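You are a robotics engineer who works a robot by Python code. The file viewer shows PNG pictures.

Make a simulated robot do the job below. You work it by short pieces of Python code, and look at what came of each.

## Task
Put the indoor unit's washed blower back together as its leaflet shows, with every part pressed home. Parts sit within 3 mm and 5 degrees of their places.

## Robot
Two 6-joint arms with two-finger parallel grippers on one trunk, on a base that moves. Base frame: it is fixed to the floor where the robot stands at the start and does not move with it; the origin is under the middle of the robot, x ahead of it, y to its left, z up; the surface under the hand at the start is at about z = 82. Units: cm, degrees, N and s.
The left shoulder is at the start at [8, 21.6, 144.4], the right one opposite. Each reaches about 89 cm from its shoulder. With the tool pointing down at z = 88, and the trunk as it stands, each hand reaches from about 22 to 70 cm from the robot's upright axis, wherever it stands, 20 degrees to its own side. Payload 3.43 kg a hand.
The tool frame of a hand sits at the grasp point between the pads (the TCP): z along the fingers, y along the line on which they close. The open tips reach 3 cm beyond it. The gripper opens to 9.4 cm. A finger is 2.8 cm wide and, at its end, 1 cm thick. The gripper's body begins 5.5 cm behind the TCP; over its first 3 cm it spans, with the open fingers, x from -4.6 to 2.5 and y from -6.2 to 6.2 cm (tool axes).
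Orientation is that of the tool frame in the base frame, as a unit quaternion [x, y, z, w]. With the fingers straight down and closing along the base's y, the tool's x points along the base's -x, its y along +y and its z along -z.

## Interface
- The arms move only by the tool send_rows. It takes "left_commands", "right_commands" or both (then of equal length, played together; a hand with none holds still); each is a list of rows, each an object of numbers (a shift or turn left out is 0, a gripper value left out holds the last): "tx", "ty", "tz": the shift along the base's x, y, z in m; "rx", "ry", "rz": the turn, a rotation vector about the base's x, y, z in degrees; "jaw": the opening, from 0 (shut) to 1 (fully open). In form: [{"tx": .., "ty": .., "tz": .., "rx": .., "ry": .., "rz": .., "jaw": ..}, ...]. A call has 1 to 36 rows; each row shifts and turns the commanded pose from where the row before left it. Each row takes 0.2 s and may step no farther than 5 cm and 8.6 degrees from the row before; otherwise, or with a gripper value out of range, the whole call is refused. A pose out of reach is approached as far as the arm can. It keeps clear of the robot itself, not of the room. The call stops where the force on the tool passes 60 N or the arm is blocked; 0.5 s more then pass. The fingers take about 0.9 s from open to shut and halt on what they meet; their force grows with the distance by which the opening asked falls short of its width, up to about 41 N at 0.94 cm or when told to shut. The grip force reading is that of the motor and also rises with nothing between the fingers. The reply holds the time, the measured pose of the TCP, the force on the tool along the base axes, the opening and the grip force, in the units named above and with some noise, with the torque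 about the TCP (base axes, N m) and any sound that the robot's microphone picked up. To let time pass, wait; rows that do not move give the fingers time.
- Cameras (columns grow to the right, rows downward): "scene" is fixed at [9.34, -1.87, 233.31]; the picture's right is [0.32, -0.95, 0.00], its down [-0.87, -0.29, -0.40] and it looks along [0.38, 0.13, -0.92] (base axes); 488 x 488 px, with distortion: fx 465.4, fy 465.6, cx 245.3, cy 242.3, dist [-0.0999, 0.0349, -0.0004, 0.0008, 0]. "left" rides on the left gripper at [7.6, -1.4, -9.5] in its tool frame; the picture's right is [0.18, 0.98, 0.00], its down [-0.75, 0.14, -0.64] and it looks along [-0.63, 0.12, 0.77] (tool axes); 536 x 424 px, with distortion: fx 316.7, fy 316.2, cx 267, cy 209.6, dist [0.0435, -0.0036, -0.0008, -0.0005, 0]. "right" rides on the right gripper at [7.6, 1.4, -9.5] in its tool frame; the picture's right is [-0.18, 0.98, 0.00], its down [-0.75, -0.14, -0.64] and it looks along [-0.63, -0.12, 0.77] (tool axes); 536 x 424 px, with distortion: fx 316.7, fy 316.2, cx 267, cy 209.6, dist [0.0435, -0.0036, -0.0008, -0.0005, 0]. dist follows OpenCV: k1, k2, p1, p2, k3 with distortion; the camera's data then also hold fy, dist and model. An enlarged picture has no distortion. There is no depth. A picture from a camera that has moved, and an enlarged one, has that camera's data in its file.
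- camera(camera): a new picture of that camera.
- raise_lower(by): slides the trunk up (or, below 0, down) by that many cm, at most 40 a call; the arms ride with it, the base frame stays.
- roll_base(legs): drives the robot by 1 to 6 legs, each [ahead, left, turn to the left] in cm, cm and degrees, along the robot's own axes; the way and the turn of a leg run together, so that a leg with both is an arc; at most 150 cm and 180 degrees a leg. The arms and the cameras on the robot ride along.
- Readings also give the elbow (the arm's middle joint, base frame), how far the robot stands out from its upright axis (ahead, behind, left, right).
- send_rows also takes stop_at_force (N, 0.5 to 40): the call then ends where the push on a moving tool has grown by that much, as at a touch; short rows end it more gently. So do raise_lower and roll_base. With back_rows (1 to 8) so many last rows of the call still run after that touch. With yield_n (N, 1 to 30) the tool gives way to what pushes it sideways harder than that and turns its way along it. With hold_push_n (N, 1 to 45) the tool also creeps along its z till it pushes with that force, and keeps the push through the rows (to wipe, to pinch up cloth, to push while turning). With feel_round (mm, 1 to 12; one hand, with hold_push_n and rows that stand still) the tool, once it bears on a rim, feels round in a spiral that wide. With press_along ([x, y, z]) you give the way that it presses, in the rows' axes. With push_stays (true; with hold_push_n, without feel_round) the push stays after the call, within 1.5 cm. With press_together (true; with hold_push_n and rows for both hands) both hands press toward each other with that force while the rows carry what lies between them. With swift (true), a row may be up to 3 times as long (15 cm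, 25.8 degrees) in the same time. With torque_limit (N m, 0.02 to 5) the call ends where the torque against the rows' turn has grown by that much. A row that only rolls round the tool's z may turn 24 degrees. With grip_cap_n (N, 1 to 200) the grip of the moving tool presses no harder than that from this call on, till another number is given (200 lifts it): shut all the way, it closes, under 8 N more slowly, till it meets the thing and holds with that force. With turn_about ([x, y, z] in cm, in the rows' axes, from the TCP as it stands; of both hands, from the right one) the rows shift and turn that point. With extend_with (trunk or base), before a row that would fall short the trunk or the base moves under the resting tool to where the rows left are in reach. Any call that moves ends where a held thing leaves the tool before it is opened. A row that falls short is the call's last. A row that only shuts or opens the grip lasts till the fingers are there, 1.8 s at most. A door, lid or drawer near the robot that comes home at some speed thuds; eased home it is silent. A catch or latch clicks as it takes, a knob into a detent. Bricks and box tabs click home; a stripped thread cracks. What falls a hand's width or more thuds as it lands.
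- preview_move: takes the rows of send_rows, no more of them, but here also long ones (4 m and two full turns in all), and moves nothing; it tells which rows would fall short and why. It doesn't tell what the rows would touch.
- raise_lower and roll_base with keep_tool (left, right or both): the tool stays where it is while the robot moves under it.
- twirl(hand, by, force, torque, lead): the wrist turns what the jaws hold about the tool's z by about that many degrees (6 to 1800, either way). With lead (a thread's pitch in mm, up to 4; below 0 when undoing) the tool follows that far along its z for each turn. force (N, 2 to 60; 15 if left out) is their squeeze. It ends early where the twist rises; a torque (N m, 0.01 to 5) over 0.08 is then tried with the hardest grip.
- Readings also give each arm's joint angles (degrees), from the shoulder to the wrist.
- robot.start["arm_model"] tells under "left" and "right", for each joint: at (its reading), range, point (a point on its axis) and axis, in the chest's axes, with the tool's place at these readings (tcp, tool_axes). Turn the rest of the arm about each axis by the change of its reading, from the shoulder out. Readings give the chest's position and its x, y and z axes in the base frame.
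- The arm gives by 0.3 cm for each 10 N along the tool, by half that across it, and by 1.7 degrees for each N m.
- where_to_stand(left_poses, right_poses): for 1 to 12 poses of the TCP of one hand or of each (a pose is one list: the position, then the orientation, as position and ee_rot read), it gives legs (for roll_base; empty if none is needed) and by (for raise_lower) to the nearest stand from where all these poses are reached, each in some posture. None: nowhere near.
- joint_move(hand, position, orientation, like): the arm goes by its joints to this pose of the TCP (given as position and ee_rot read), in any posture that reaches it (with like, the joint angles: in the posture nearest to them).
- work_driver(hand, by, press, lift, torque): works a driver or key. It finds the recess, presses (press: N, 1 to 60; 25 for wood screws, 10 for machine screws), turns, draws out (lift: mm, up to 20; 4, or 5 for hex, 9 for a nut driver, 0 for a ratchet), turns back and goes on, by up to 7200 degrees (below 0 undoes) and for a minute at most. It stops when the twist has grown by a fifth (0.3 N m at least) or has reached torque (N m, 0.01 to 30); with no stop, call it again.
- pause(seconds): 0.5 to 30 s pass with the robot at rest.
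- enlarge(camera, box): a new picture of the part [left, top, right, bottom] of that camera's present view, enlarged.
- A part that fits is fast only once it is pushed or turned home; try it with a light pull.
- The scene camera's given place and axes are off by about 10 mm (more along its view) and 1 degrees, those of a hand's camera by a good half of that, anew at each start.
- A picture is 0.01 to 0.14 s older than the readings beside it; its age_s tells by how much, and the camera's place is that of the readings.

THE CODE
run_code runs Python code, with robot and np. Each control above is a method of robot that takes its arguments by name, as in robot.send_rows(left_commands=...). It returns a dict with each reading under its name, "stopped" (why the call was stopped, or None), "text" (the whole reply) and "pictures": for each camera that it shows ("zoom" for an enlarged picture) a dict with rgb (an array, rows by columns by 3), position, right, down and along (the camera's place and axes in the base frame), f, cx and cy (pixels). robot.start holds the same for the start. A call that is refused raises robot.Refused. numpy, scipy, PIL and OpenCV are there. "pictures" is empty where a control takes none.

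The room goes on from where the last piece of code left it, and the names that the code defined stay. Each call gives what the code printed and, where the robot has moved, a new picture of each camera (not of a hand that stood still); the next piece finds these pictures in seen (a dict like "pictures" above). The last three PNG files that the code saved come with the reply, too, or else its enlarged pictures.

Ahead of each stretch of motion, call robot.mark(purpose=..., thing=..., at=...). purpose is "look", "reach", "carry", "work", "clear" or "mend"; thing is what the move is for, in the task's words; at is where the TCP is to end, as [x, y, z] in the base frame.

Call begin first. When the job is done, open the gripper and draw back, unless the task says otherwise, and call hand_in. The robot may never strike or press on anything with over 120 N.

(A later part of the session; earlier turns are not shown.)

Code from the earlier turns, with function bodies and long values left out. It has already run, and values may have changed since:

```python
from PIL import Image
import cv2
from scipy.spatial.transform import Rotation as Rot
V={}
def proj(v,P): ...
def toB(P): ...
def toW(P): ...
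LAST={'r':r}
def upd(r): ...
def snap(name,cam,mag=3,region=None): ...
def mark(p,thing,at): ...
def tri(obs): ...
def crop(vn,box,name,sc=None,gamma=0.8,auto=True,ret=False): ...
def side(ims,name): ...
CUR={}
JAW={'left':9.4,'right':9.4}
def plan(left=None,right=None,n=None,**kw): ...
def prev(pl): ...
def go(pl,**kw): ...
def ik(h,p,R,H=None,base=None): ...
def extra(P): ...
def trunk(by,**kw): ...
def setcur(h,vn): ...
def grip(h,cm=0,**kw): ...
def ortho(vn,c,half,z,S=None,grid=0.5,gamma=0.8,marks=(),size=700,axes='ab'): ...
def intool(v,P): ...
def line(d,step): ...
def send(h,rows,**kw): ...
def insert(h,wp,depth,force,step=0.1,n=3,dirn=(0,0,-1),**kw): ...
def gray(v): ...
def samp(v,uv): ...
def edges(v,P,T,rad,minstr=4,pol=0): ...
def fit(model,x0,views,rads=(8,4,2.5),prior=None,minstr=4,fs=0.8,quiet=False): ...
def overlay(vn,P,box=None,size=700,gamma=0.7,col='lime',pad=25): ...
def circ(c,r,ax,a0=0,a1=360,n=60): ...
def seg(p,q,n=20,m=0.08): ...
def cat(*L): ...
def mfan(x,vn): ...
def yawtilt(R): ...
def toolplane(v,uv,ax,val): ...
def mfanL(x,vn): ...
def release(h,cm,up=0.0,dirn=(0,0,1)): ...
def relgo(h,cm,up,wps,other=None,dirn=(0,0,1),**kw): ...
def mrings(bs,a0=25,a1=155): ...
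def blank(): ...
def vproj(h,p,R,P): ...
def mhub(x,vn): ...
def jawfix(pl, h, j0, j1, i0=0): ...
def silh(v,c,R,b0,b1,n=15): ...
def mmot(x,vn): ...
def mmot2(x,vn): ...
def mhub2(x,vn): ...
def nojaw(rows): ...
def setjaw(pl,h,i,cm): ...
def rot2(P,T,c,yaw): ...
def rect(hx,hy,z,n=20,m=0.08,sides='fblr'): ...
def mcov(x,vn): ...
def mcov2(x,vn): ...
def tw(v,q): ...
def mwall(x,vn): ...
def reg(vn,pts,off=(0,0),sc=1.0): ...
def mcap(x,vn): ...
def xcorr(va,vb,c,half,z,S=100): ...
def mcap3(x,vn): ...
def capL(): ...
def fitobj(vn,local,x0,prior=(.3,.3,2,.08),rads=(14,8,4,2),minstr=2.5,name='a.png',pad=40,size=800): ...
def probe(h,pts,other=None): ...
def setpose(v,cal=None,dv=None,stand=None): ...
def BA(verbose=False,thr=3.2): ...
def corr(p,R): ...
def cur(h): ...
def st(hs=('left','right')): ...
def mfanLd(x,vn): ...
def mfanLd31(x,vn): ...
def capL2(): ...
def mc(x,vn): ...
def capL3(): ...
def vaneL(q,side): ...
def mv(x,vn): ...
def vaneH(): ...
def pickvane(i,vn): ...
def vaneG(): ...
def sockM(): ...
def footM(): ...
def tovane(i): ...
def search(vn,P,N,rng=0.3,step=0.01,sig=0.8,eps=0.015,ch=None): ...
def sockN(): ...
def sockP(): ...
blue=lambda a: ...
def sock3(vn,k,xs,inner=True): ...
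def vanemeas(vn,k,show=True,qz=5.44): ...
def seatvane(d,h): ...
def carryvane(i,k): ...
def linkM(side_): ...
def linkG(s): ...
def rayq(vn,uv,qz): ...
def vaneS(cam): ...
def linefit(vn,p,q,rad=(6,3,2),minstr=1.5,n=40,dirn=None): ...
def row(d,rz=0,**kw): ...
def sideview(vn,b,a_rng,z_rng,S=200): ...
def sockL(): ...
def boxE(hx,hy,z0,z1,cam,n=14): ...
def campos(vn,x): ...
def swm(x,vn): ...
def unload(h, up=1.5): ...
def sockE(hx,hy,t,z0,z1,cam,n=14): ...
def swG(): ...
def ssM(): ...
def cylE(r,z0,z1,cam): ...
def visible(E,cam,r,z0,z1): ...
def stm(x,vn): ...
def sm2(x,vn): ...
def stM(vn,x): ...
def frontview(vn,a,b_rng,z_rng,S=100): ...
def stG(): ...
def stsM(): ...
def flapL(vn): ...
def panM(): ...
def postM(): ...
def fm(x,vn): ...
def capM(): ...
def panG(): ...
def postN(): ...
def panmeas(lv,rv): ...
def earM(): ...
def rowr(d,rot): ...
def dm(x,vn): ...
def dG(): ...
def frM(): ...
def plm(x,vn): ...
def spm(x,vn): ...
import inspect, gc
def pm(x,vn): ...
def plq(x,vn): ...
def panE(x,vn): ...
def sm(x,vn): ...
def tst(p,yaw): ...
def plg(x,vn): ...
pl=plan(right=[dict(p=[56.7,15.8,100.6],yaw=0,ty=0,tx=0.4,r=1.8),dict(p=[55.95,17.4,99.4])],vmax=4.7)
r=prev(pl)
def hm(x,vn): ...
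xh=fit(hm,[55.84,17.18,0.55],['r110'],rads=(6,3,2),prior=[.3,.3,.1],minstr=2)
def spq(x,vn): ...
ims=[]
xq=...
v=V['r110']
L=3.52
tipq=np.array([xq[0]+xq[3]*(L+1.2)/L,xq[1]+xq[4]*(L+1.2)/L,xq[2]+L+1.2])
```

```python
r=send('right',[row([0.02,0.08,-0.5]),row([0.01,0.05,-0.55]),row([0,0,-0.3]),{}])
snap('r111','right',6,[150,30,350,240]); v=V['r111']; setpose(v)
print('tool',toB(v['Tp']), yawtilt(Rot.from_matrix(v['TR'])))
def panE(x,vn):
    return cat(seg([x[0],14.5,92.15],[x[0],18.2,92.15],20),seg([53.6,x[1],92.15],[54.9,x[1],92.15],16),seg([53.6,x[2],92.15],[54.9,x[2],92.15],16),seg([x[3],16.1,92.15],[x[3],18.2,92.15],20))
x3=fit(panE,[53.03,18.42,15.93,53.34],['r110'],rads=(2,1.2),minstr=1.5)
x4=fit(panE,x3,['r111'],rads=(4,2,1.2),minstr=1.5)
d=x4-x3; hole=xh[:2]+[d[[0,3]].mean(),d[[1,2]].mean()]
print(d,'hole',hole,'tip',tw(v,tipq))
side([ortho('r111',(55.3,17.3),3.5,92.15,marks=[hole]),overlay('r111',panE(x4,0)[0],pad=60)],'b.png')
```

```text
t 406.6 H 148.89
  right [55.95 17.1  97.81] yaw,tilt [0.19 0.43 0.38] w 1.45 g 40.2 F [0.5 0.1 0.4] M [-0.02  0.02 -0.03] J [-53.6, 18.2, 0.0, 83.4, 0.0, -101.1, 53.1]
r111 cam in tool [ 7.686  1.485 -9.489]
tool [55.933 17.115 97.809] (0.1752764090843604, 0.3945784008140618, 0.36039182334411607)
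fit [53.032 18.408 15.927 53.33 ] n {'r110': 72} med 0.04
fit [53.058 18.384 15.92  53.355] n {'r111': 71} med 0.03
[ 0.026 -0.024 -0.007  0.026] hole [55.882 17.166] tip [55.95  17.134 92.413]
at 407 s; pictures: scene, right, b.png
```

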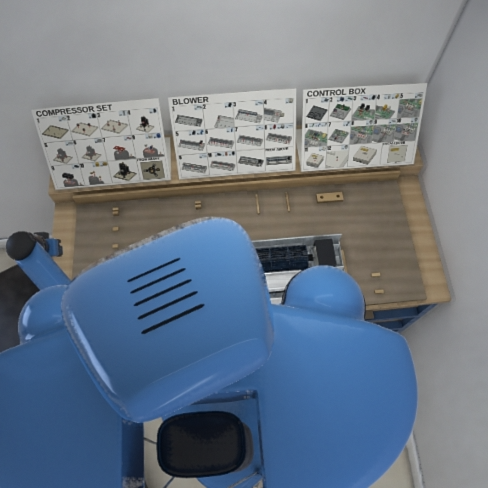

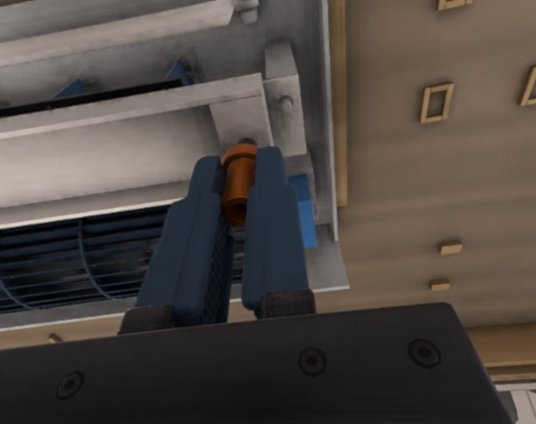

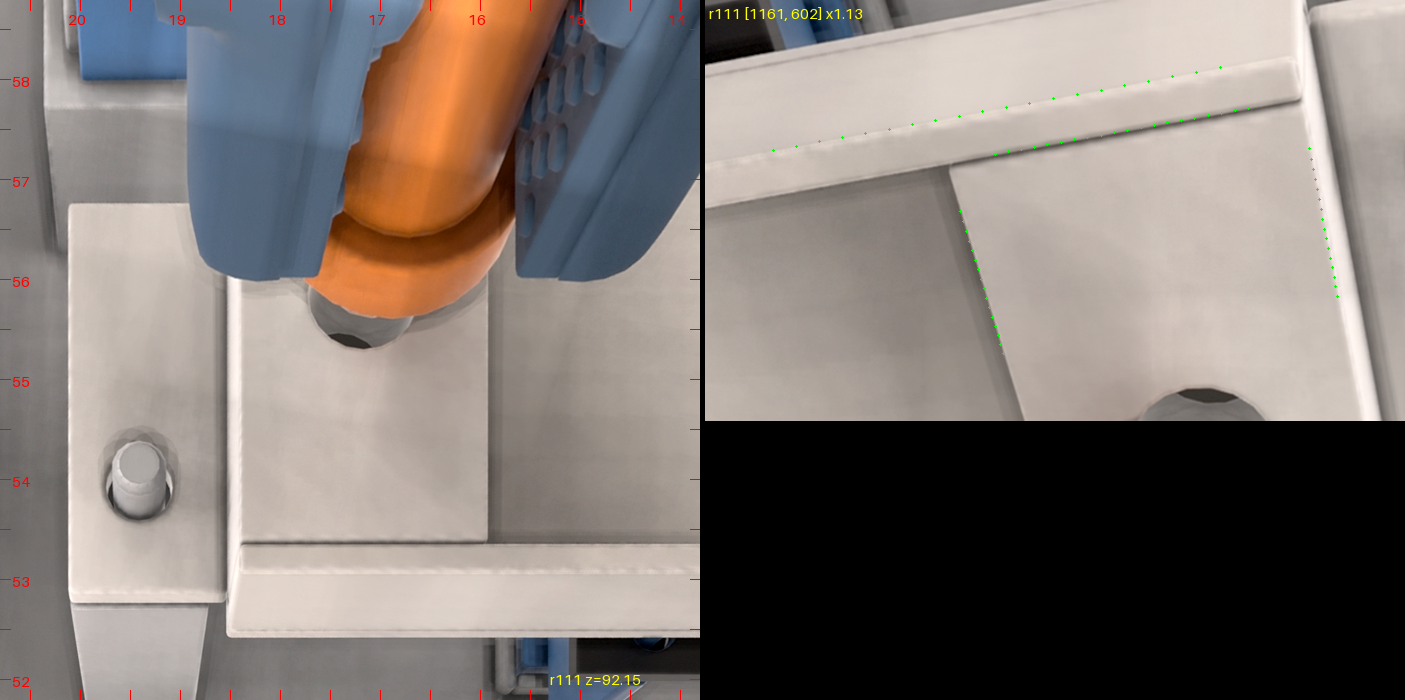

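```python
mark('work','drain spout',[55.88,17.15,96.4])
r=send('right',[row([-0.05,0.035,-0.1]),row([0,0,-0.25]),row([0,0,-0.3])],stop_at_force=5)
print(r['stopped'])
if r['stopped'] is None:
    r=send('right',[{}]*10,hold_push_n=18,yield_n=1.5)
```

```text
t 407.5 H 148.89
  right [55.88 17.23 97.24] yaw,tilt [0.19 0.43 0.38] w 1.45 g 40.3 F [-0.2  0.4  0.7] M [-0.02  0.01 -0.01] J [-53.7, 18.2, 0.0, 82.3, 0.1, -100.0, 53.2]
None
t 409.6 H 148.87
  right [55.72 17.3  96.57] yaw,tilt [ 0.19  0.11 -0.02] w 1.45 g 40.9 F [-0.8 -1.4 15.1] M [-0.05  0.09  0.  ] J [-53.7, 18.6, 0.0, 80.4, 0.0, -99.0, 53.2]
  >> heard: snap
at 410 s; pictures: scene, right
```

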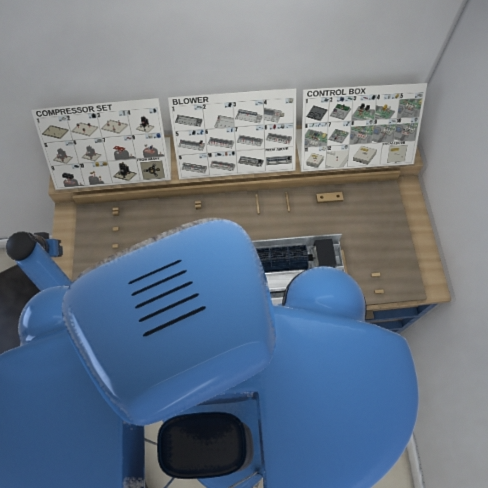

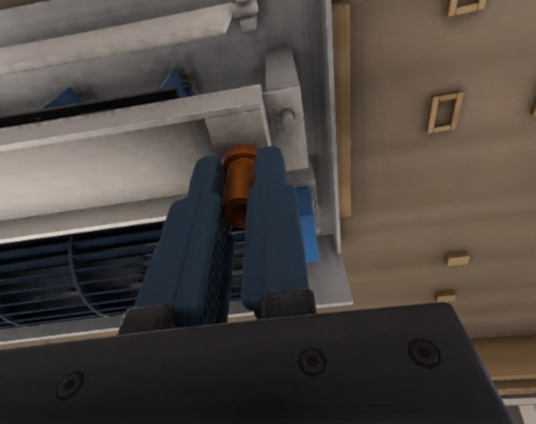

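```python
r=send('right',[{}]*4,hold_push_n=3,yield_n=1.5)
mark('clear','drain spout',[55.8,17.2,101])
grip('right',3.4)
snap('r112','right',6,[150,30,350,240]); v=V['r112']; setpose(v)
print('tool',toB(v['Tp']), yawtilt(Rot.from_matrix(v['TR'])))
def spw(x,vn):
    c=campos(vn,[55.85,17.18,0]); t=np.degrees(np.arctan2(c[1],c[0]))
    P,T=cat(circ([x[3],x[4],x[2]+3.52],0.794,'z',n=50),circ([0,0,x[2]],1.092,'z',t-75,t+75,n=40)); return P+[x[0],x[1],0],T
xg=fit(spw,[55.85,17.18,92.2,0,0],['r112'],rads=(8,4,2),prior=[.3,.3,.1,.05,.05],minstr=2)
x5=fit(panE,x4,['r112'],rads=(6,3,1.2),minstr=1.5)
overlay('r112',np.concatenate([spw(xg,'r112')[0],panE(x5,0)[0]]),pad=60,size=1000).save('a.png')
```

```text
t 410.6 H 148.88
  right [55.72 17.3  96.58] yaw,tilt [ 0.19 -0.02 -0.11] w 1.45 g 41.2 F [-0.5  1.   5.7] M [ 0.11 -0.05 -0.01] J [-53.7, 18.4, 0.0, 80.7, 0.0, -99.2, 53.2]
t 411.4 H 148.78
  right [55.91 17.14 96.45] yaw,tilt [ 0.19 -0.02 -0.11] w 3.36 g 0.0 F [-0.3  0.5  1.6] M [-0.01 -0.   -0.02] J [-53.6, 18.3, 0.0, 80.7, 0.0, -99.0, 53.2]
r112 cam in tool [ 7.638  1.458 -9.53 ]
tool [55.906 17.151 96.458] (0.16587163790060688, -0.027146074335688, -0.045143365573692106)
fit [55.849 17.245 92.455 -0.001  0.006] n {'r112': 88} med 0.17
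fit [53.128 18.442 15.947 53.43 ] n {'r112': 72} med 0.03
at 411 s; pictures: scene, right, a.png
```

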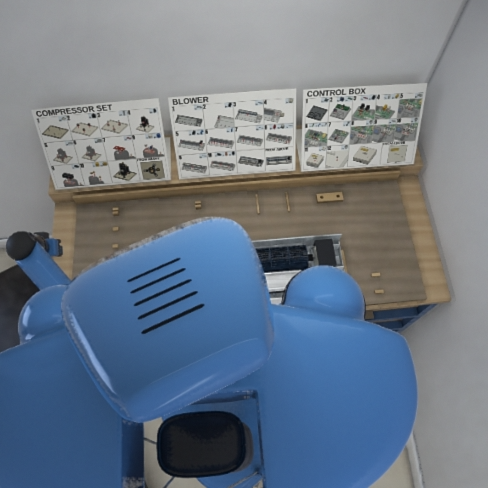

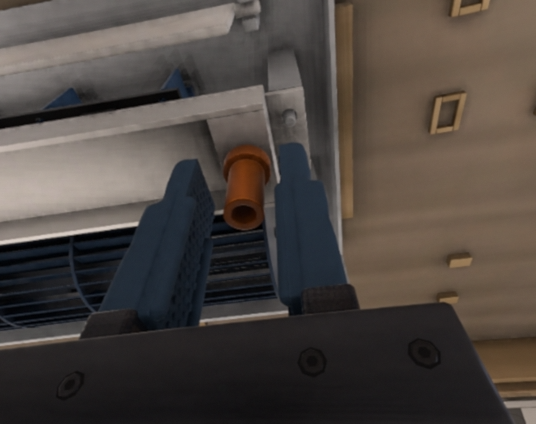

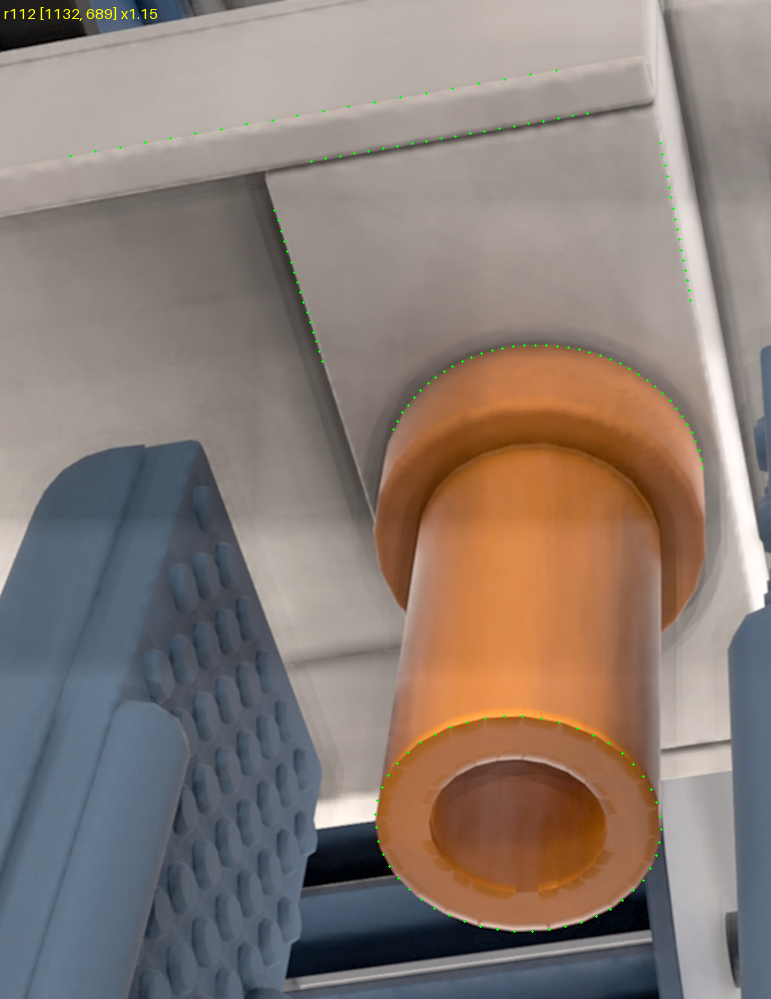

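```python
snap('r113','right',4,[0,0,536,320]); v=V['r113']; setpose(v)
print('tool',toB(v['Tp']), yawtilt(Rot.from_matrix(v['TR'])),toB(v['p']))
ortho('r113',(55.5,12),(6,9),92.15,S=75).save('a.png')
ortho('r112',(56,17),(4,4),92.15,S=110).save('b.png')
ortho('r105',(56,-30.3),(4,4),92.15,S=110).save('c.png')
```

```text
r113 cam in tool [ 7.638  1.458 -9.53 ]
tool [55.906 17.151 96.458] (0.16587163790060688, -0.027146074335688, -0.045143365573692106) [ 48.092  19.5   105.182]
at 411 s; pictures: a.png, b.png, c.png
```

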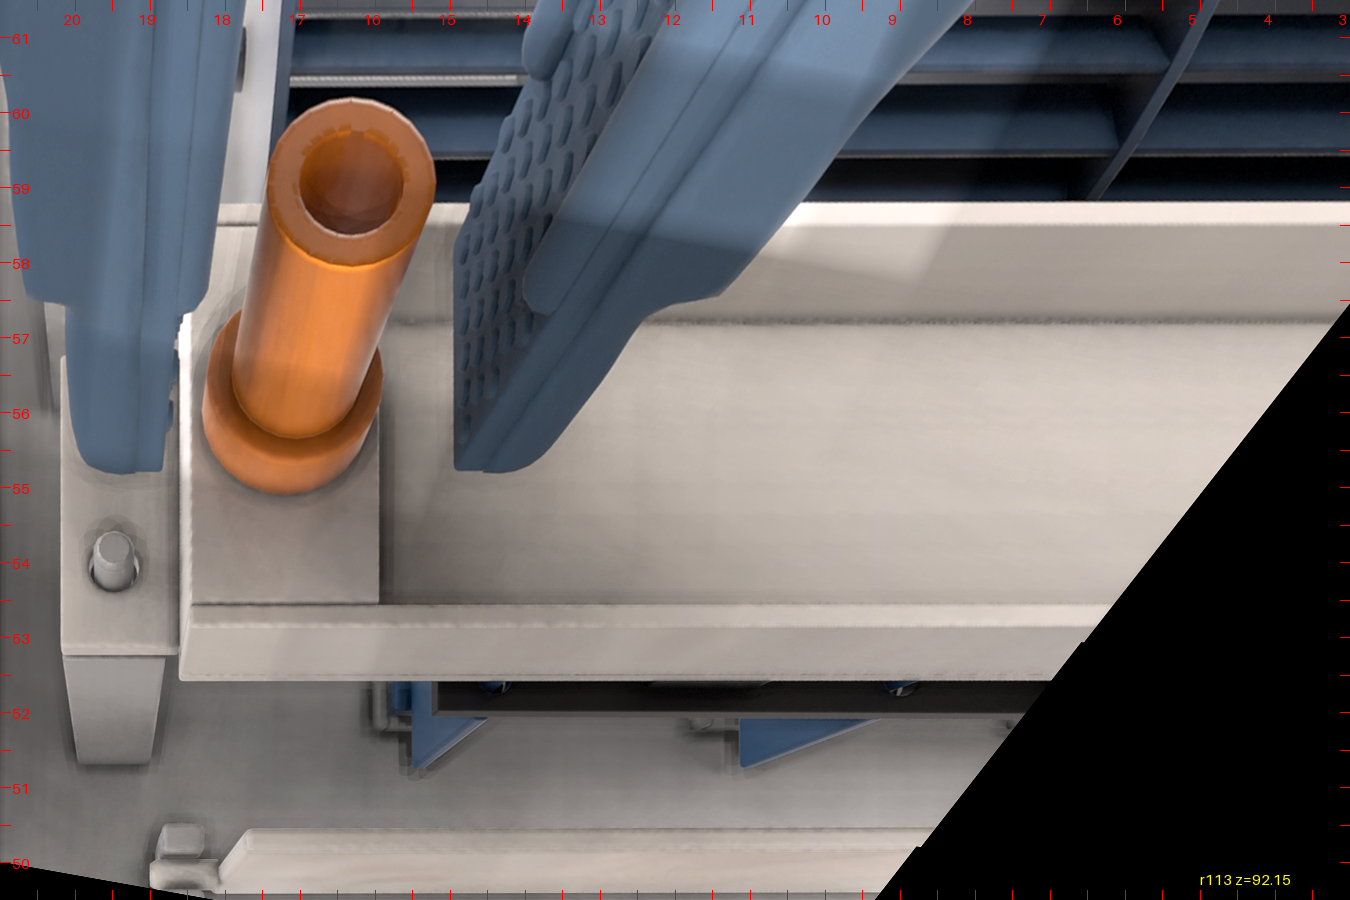

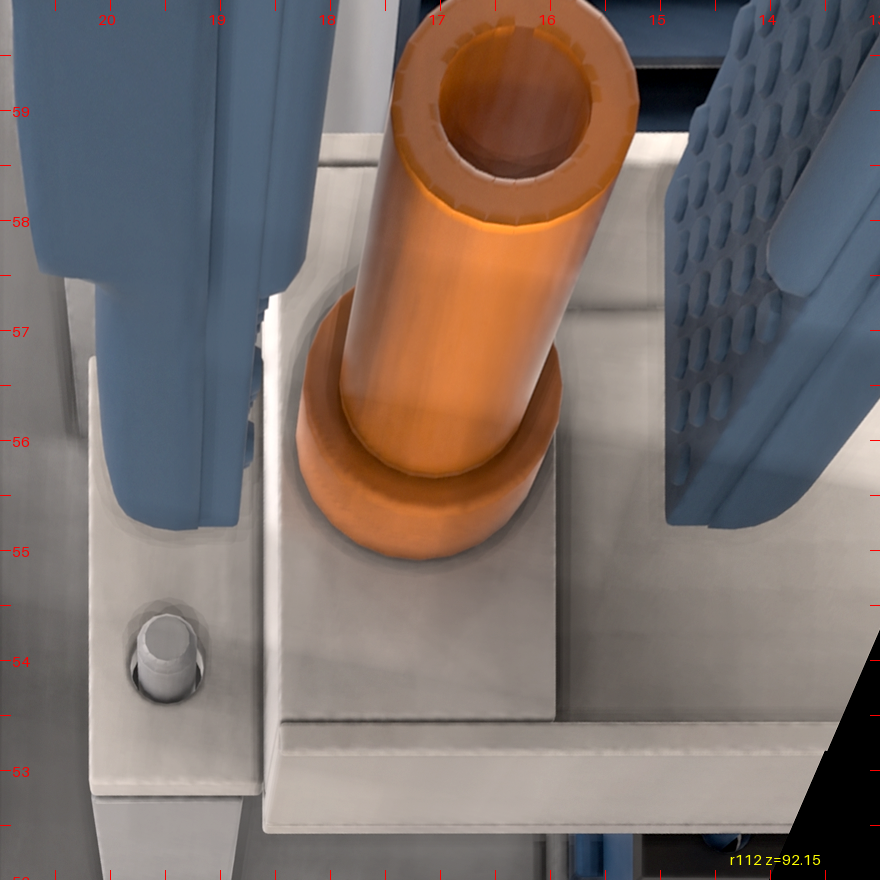

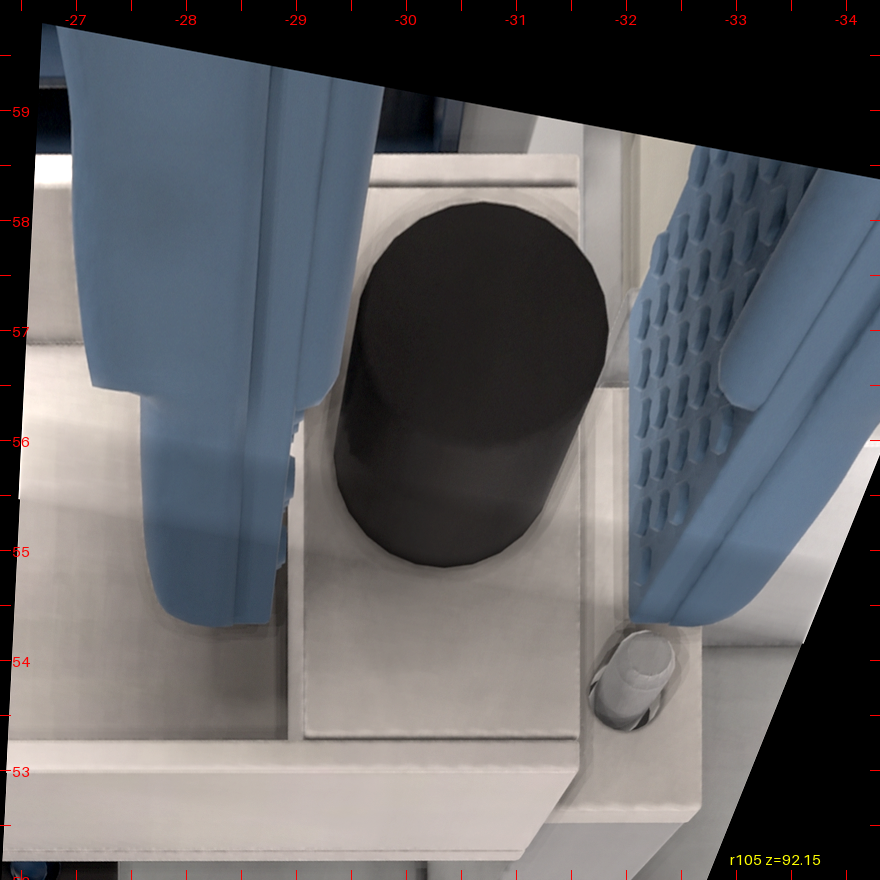

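```python
p0,_=cur('right')
pl=plan(right=[dict(d=[0,0,4.8],r=1.2),dict(p=[52,8,101.4],jaw=9.4,r=4),dict(p=[46,-9,101.0],yaw=0,ty=0,tx=0)],vmax=4.2)
n=len(pl['right'][0])
left=[dict(jaw=float((1.8+(9.4-1.8)*min(1,(i+1)/5))/9.4)) for i in range(n)]
r=robot.preview_move(right_commands=pl['right'][0]); print(n,r['text'])
print(np.cumsum([toB([q['tx'],q['ty'],q['tz']])*100 for q in pl['right'][0]],0).round(1),[round(q['jaw']*9.4,1) for q in pl['right'][0]])
```

```text
11 every row is in reach
[[  0.    0.    1. ]
 [  0.    0.    3.1]
 [ -0.5  -1.2   4.8]
 [ -2.1  -5.    4.9]
 [ -3.7  -8.8   4.9]
 [ -5.1 -12.6   4.9]
 [ -6.5 -16.5   4.8]
 [ -7.9 -20.3   4.7]
 [ -8.9 -23.2   4.6]
 [ -9.6 -25.2   4.6]
 [ -9.9 -26.1   4.6]] [3.4, 3.4, 4.2, 6.7, 8.7, 9.4, 9.4, 9.4, 9.4, 9.4, 9.4]
at 411 s; pictures: scene
```

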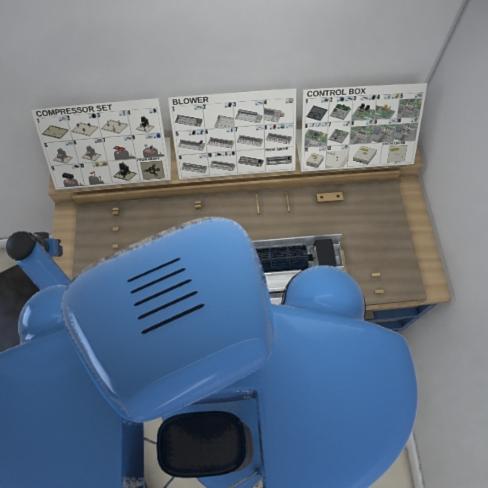

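```python
pl=plan(right=[dict(d=[0,0,4.8],r=0.8),dict(p=[52,8,101.4],jaw=9.4,r=4),dict(p=[46,-9,101.0],yaw=0,ty=0,tx=0)],n=13)
n=len(pl['right'][0])
print(np.cumsum([toB([q['tx'],q['ty'],q['tz']])*100 for q in pl['right'][0]],0).round(1)[:5])
left=[dict(jaw=float((1.8+(9.4-1.8)*min(1,(i+1)/5))/9.4)) for i in range(n)]
r=robot.preview_move(right_commands=pl['right'][0],left_commands=left); print(n,r['text'])
if 'short' not in r['text']:
    mark('clear','blower',[46,-9,101.0])
    r=upd(robot.send_rows(right_commands=pl['right'][0],left_commands=left)); CUR.clear(); JAW['left']=JAW['right']=9.4; st()
    for k in ['r103','r104','r108','r109','r110','r111','s12']: V.pop(k,None)
    gc.collect()
    snap('r114','right',4,[0,0,536,330]); v=V['r114']
    crop('r114',[0,0,v['rgb'].shape[1],v['rgb'].shape[0]],'a.png',sc=0.7)
```

```text
[[ 0.   0.   0.7]
 [ 0.   0.   2.2]
 [-0.  -0.   4.3]
 [-1.  -2.3  4.8]
 [-2.4 -5.6  4.9]]
13 every row is in reach
t 414.4 H 148.78
  left [ 65.73  47.14 106.88] yaw,tilt [ 0.13 19.93 -0.39] w 9.35 g 0.0 F [-0.  -0.3 -0.4] M [ 0.01 -0.03 -0.02] J [39.0, 9.8, 0.0, 109.6, 13.0, -103.5, -33.8]
  right [ 45.82  -8.94 101.04] yaw,tilt [ 0.19 -0.2   0.16] w 9.35 g 0.0 F [-0.3  0.3 -0.6] M [ 0.03 -0.03 -0.01] J [-32.4, -21.1, 0.0, 131.9, 0.2, -110.9, 32.0]
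r114 cam in tool [ 7.386  1.277 -9.451]
a.png r114 off [0, 0] sc 0.7
at 414 s; pictures: scene, right, left, a.png
```

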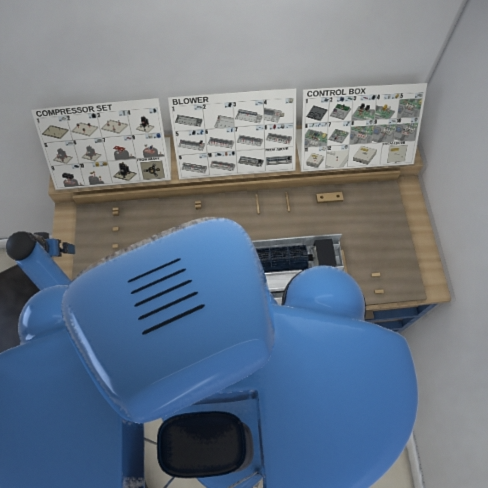

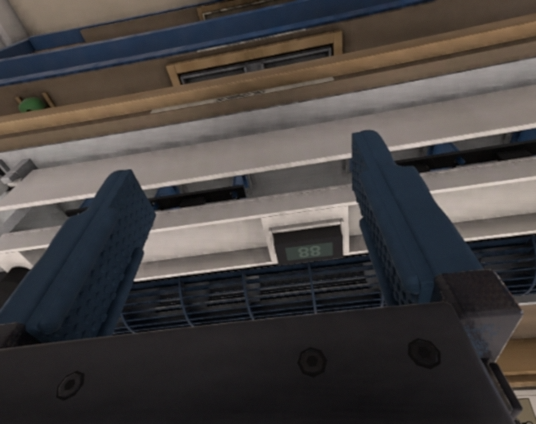

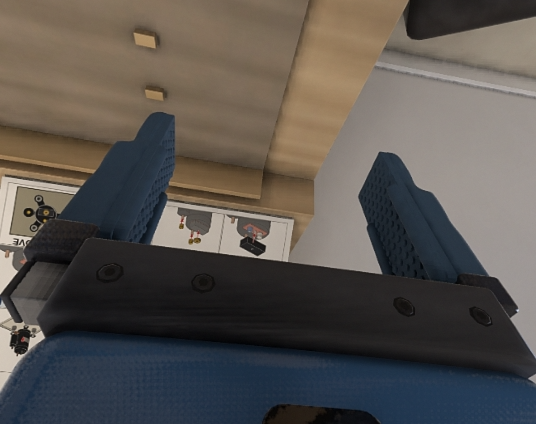

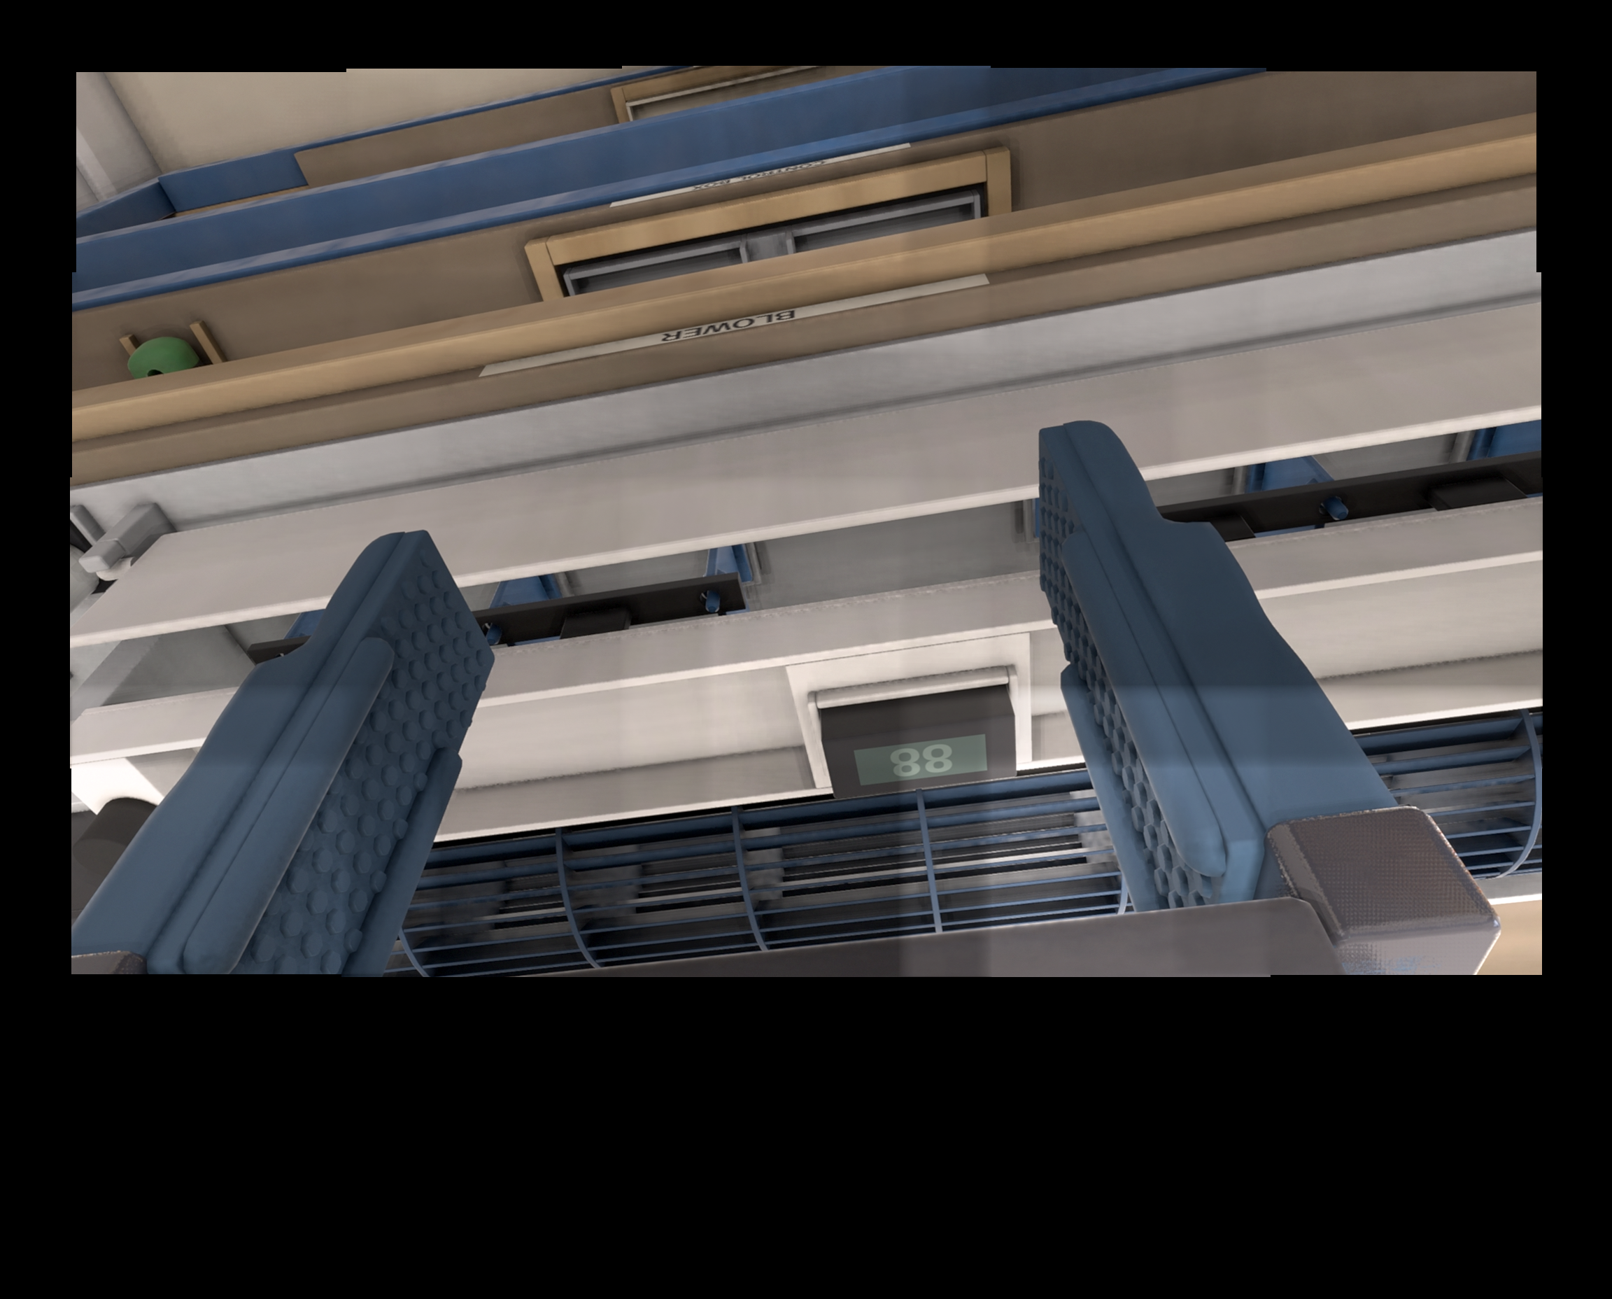

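```python
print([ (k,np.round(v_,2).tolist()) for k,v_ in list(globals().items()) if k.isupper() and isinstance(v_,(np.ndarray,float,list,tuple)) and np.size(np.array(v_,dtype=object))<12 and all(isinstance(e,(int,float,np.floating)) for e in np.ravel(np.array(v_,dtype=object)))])
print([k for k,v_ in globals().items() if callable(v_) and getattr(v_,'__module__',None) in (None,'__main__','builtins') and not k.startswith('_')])
z=robot.enlarge(camera='scene',box=[250,200,400,320])
im=Image.fromarray(z['pictures']['zoom']['rgb']); im.resize((im.width*2,im.height*2),Image.BICUBIC).save('b.png')
ortho('r114',(56,-7),(11,26),90.5,S=30,grid=1).save('a.png')
```

```text
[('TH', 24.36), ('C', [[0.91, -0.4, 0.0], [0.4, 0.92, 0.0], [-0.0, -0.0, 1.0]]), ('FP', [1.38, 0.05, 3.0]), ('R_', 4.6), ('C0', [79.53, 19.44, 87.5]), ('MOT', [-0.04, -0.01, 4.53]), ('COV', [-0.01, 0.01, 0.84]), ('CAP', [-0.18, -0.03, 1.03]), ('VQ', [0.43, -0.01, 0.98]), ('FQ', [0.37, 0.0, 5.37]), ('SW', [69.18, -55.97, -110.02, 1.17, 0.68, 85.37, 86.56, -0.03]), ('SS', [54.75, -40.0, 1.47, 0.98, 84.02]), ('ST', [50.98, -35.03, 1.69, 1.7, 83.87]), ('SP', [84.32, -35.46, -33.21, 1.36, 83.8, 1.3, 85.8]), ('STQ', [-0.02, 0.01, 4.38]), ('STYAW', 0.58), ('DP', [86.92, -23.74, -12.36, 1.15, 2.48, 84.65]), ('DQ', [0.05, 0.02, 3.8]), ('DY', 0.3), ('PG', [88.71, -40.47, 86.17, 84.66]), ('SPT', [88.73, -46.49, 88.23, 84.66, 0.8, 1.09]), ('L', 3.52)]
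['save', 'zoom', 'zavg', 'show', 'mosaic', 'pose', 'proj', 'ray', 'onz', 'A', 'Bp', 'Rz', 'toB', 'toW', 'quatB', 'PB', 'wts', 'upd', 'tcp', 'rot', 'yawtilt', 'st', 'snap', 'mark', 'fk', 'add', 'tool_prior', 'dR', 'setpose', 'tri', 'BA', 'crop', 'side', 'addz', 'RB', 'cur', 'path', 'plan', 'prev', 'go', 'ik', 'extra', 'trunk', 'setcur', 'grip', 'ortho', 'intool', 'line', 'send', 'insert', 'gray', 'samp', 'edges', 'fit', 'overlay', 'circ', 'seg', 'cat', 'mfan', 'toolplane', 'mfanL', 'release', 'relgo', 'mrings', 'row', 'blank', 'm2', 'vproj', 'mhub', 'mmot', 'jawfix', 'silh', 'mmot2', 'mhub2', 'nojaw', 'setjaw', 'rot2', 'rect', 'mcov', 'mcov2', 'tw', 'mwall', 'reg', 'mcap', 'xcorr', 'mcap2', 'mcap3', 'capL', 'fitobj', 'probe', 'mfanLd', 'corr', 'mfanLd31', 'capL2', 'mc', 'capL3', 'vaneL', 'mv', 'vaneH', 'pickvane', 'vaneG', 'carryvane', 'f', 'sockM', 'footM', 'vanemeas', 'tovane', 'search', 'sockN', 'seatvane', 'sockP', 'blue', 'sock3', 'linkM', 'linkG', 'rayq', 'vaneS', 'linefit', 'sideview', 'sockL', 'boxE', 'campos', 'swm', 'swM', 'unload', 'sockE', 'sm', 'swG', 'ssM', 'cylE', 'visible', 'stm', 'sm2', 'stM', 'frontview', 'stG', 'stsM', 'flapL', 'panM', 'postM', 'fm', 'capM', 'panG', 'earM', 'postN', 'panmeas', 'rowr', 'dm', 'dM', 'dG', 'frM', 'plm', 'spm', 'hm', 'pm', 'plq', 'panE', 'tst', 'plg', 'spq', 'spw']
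at 414 s; pictures: b.png, a.png
```

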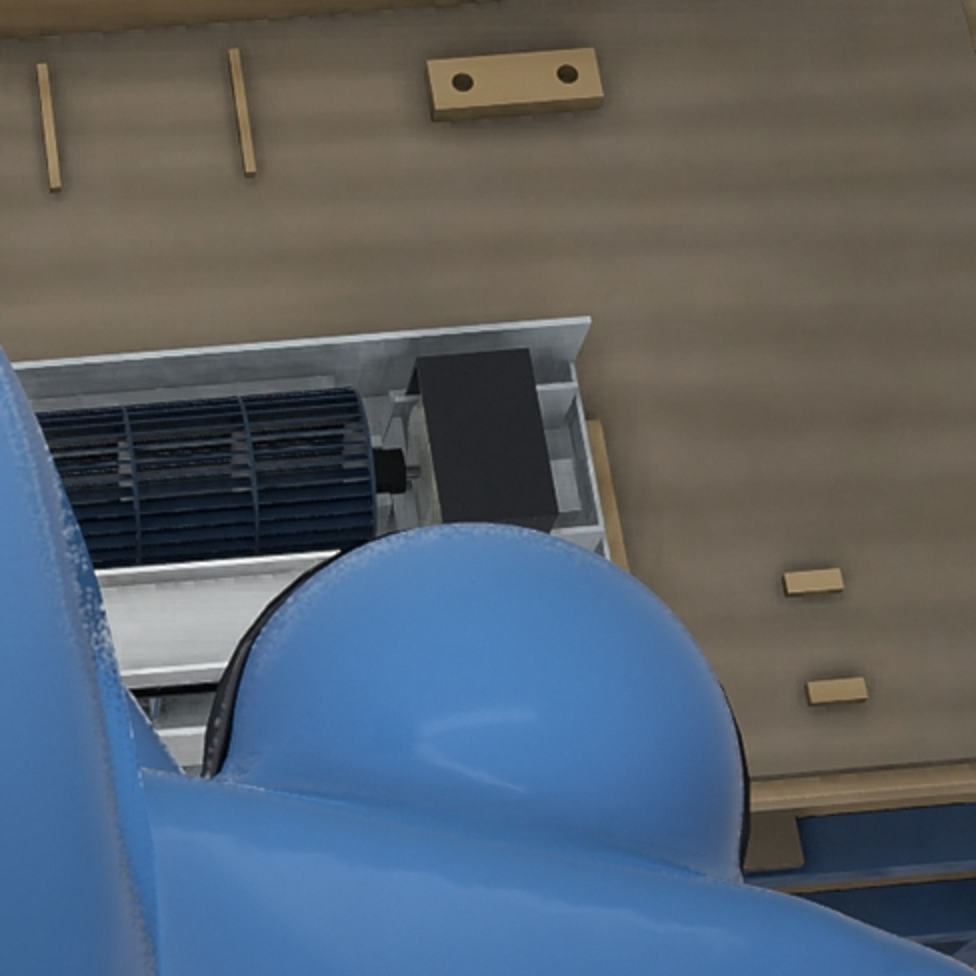

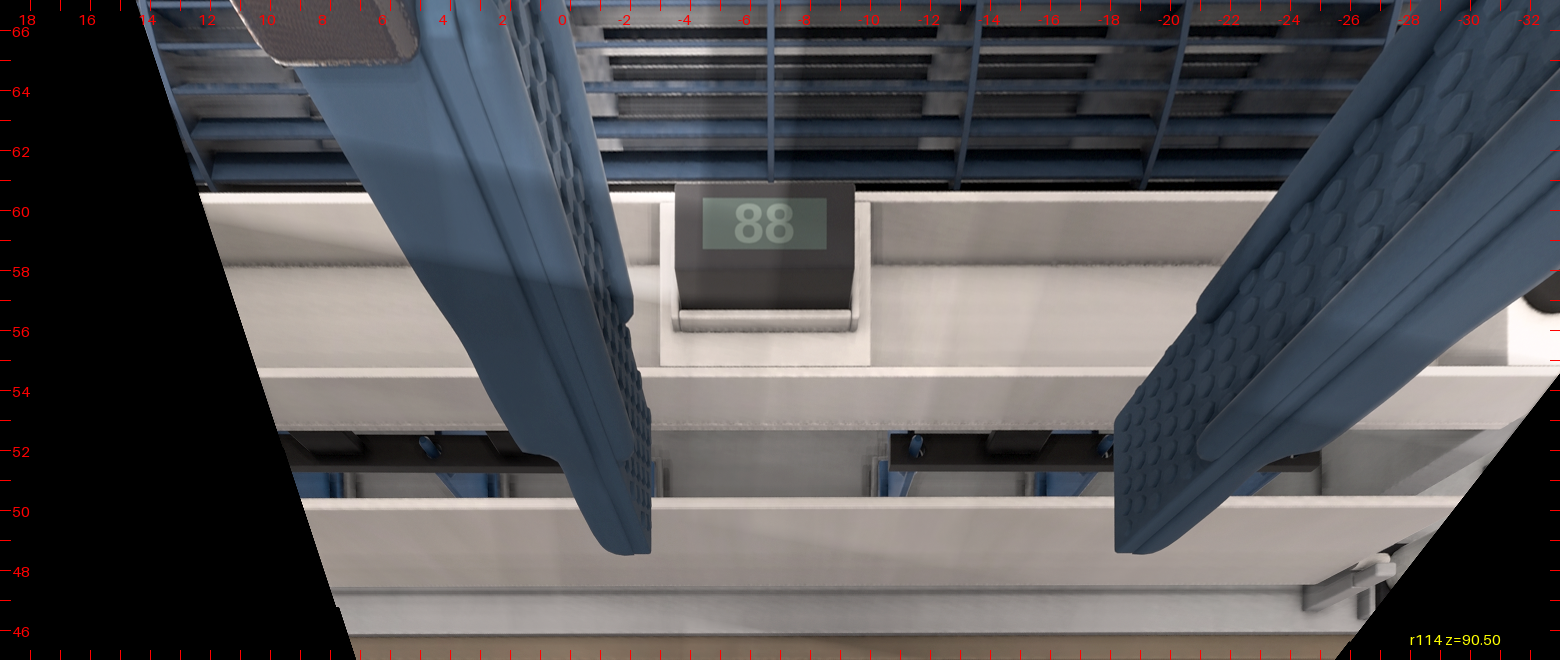

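```python
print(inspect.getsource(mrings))
snap('r115','right',6,[180,150,400,320]); v=V['r115']; setpose(v); print('cam',toB(v['p']))
def prof(P0,P1,bs):
    out=[]
    for b in bs:
        P=np.linspace(P0,P1,30) if np.ndim(P0)==1 else P0.copy()
        P[:,1]=b; uv=proj(v,toW(P)).astype(np.float32)
        out.append(cv2.remap(v['rgb'],uv[None,:,0],uv[None,:,1],cv2.INTER_LINEAR).astype(float)[0])
    return np.array(out)
t=np.radians(np.linspace(95,135,80)); ring=np.stack([63.78+4.6*np.cos(t),0*t,88.8+4.6*np.sin(t)],1)
import matplotlib
```

```text
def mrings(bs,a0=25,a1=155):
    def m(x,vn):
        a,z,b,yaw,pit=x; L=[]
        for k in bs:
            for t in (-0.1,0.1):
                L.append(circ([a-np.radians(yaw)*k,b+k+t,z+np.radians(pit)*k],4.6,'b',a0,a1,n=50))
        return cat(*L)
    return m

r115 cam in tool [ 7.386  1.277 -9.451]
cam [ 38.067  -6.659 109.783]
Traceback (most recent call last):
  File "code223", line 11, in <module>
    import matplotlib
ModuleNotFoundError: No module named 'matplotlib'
at 414 s; pictures: 1979_zoom.png, 1980_zoom.png, 1981_zoom.png
```

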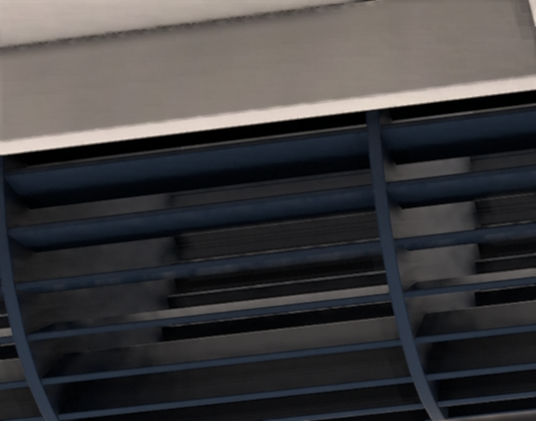

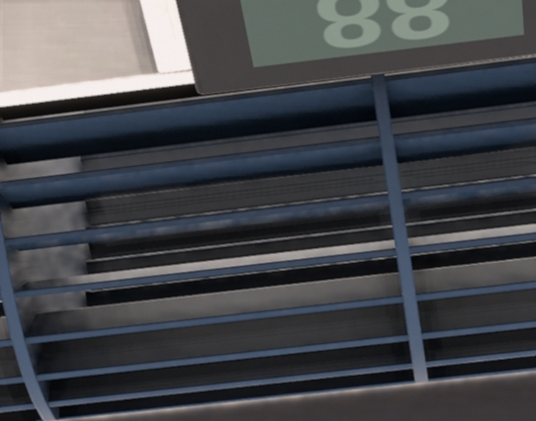

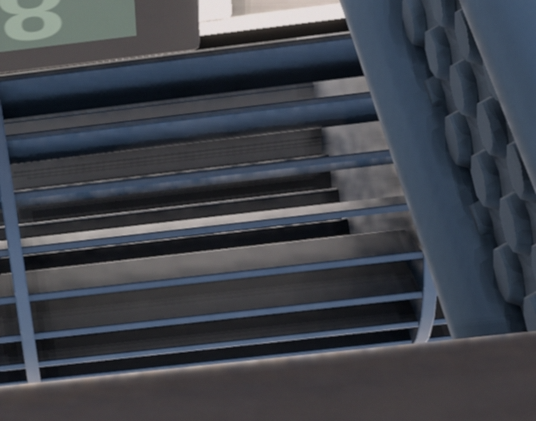

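```python
def edg(P0,P1,b0,b1,k=4):
    bs=np.arange(b0,b1,0.01); p=np.median(prof(P0,P1,bs).mean(2),1); g=np.convolve(np.gradient(p),np.ones(3)/3,'same')
    idx=[i for i in range(2,len(g)-2) if abs(g[i])==np.abs(g[max(0,i-5):i+6]).max()]
    idx=sorted(idx,key=lambda i:-abs(g[i]))[:k]
    return [(round(float(bs[i]),2),round(float(g[i]),1)) for i in sorted(idx)]
print('ring',edg(ring,None,-7.2,-6.2,2))
print('block L',edg(np.array([53.6,0,92.15]),np.array([54.3,0,92.15]),-3.8,-2.8,2),'R',edg(np.array([53.6,0,92.15]),np.array([54.3,0,92.15]),-10.2,-9.2,2))
print('display L',edg(np.array([55.3,0,93.65]),np.array([56.5,0,93.65]),-4.5,-3.5,2),'R',edg(np.array([55.3,0,93.65]),np.array([56.5,0,93.65]),-9.5,-8.5,2))
ortho('r115',(56.5,-6.5),(2.2,7),84.0,S=100).save('a.png')
ortho('r115',(58.5,-6.5),(6,7),92.6,S=80).save('b.png')
```

```text
ring [(-6.78, 9.2), (-6.59, -10.4)]
block L [(-3.32, -17.3), (-3.15, 1.0)] R [(-9.95, -0.6), (-9.73, 10.3)]
display L [(-4.0, 33.3), (-3.6, -28.5)] R [(-9.47, 28.2), (-9.03, -39.8)]
at 414 s; pictures: a.png, b.png
```

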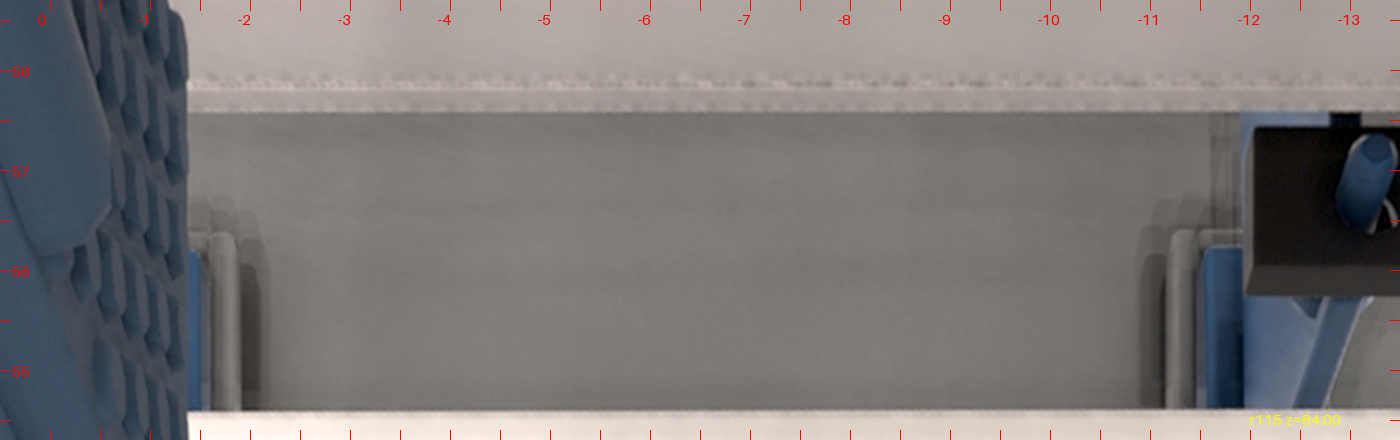

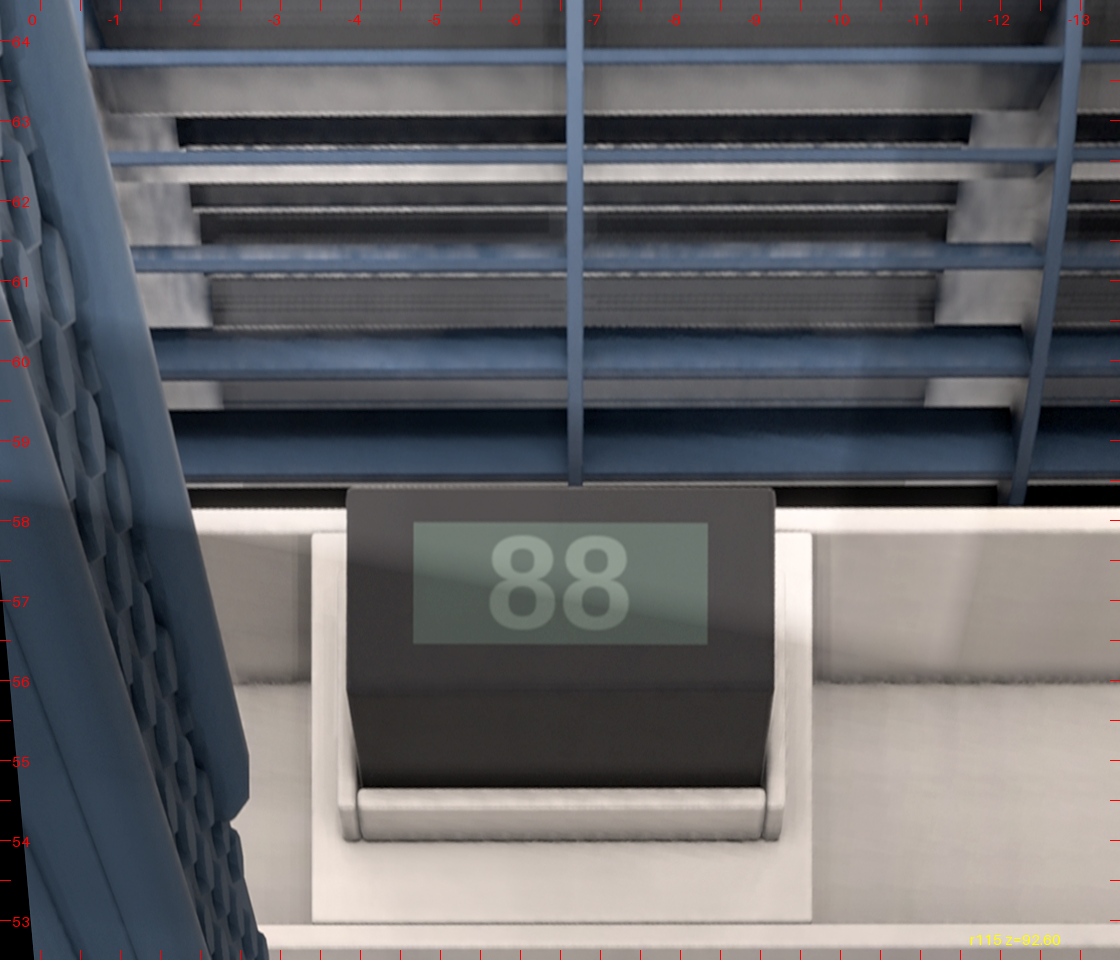

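Request:
hand_in()

```text
Handed in.
```

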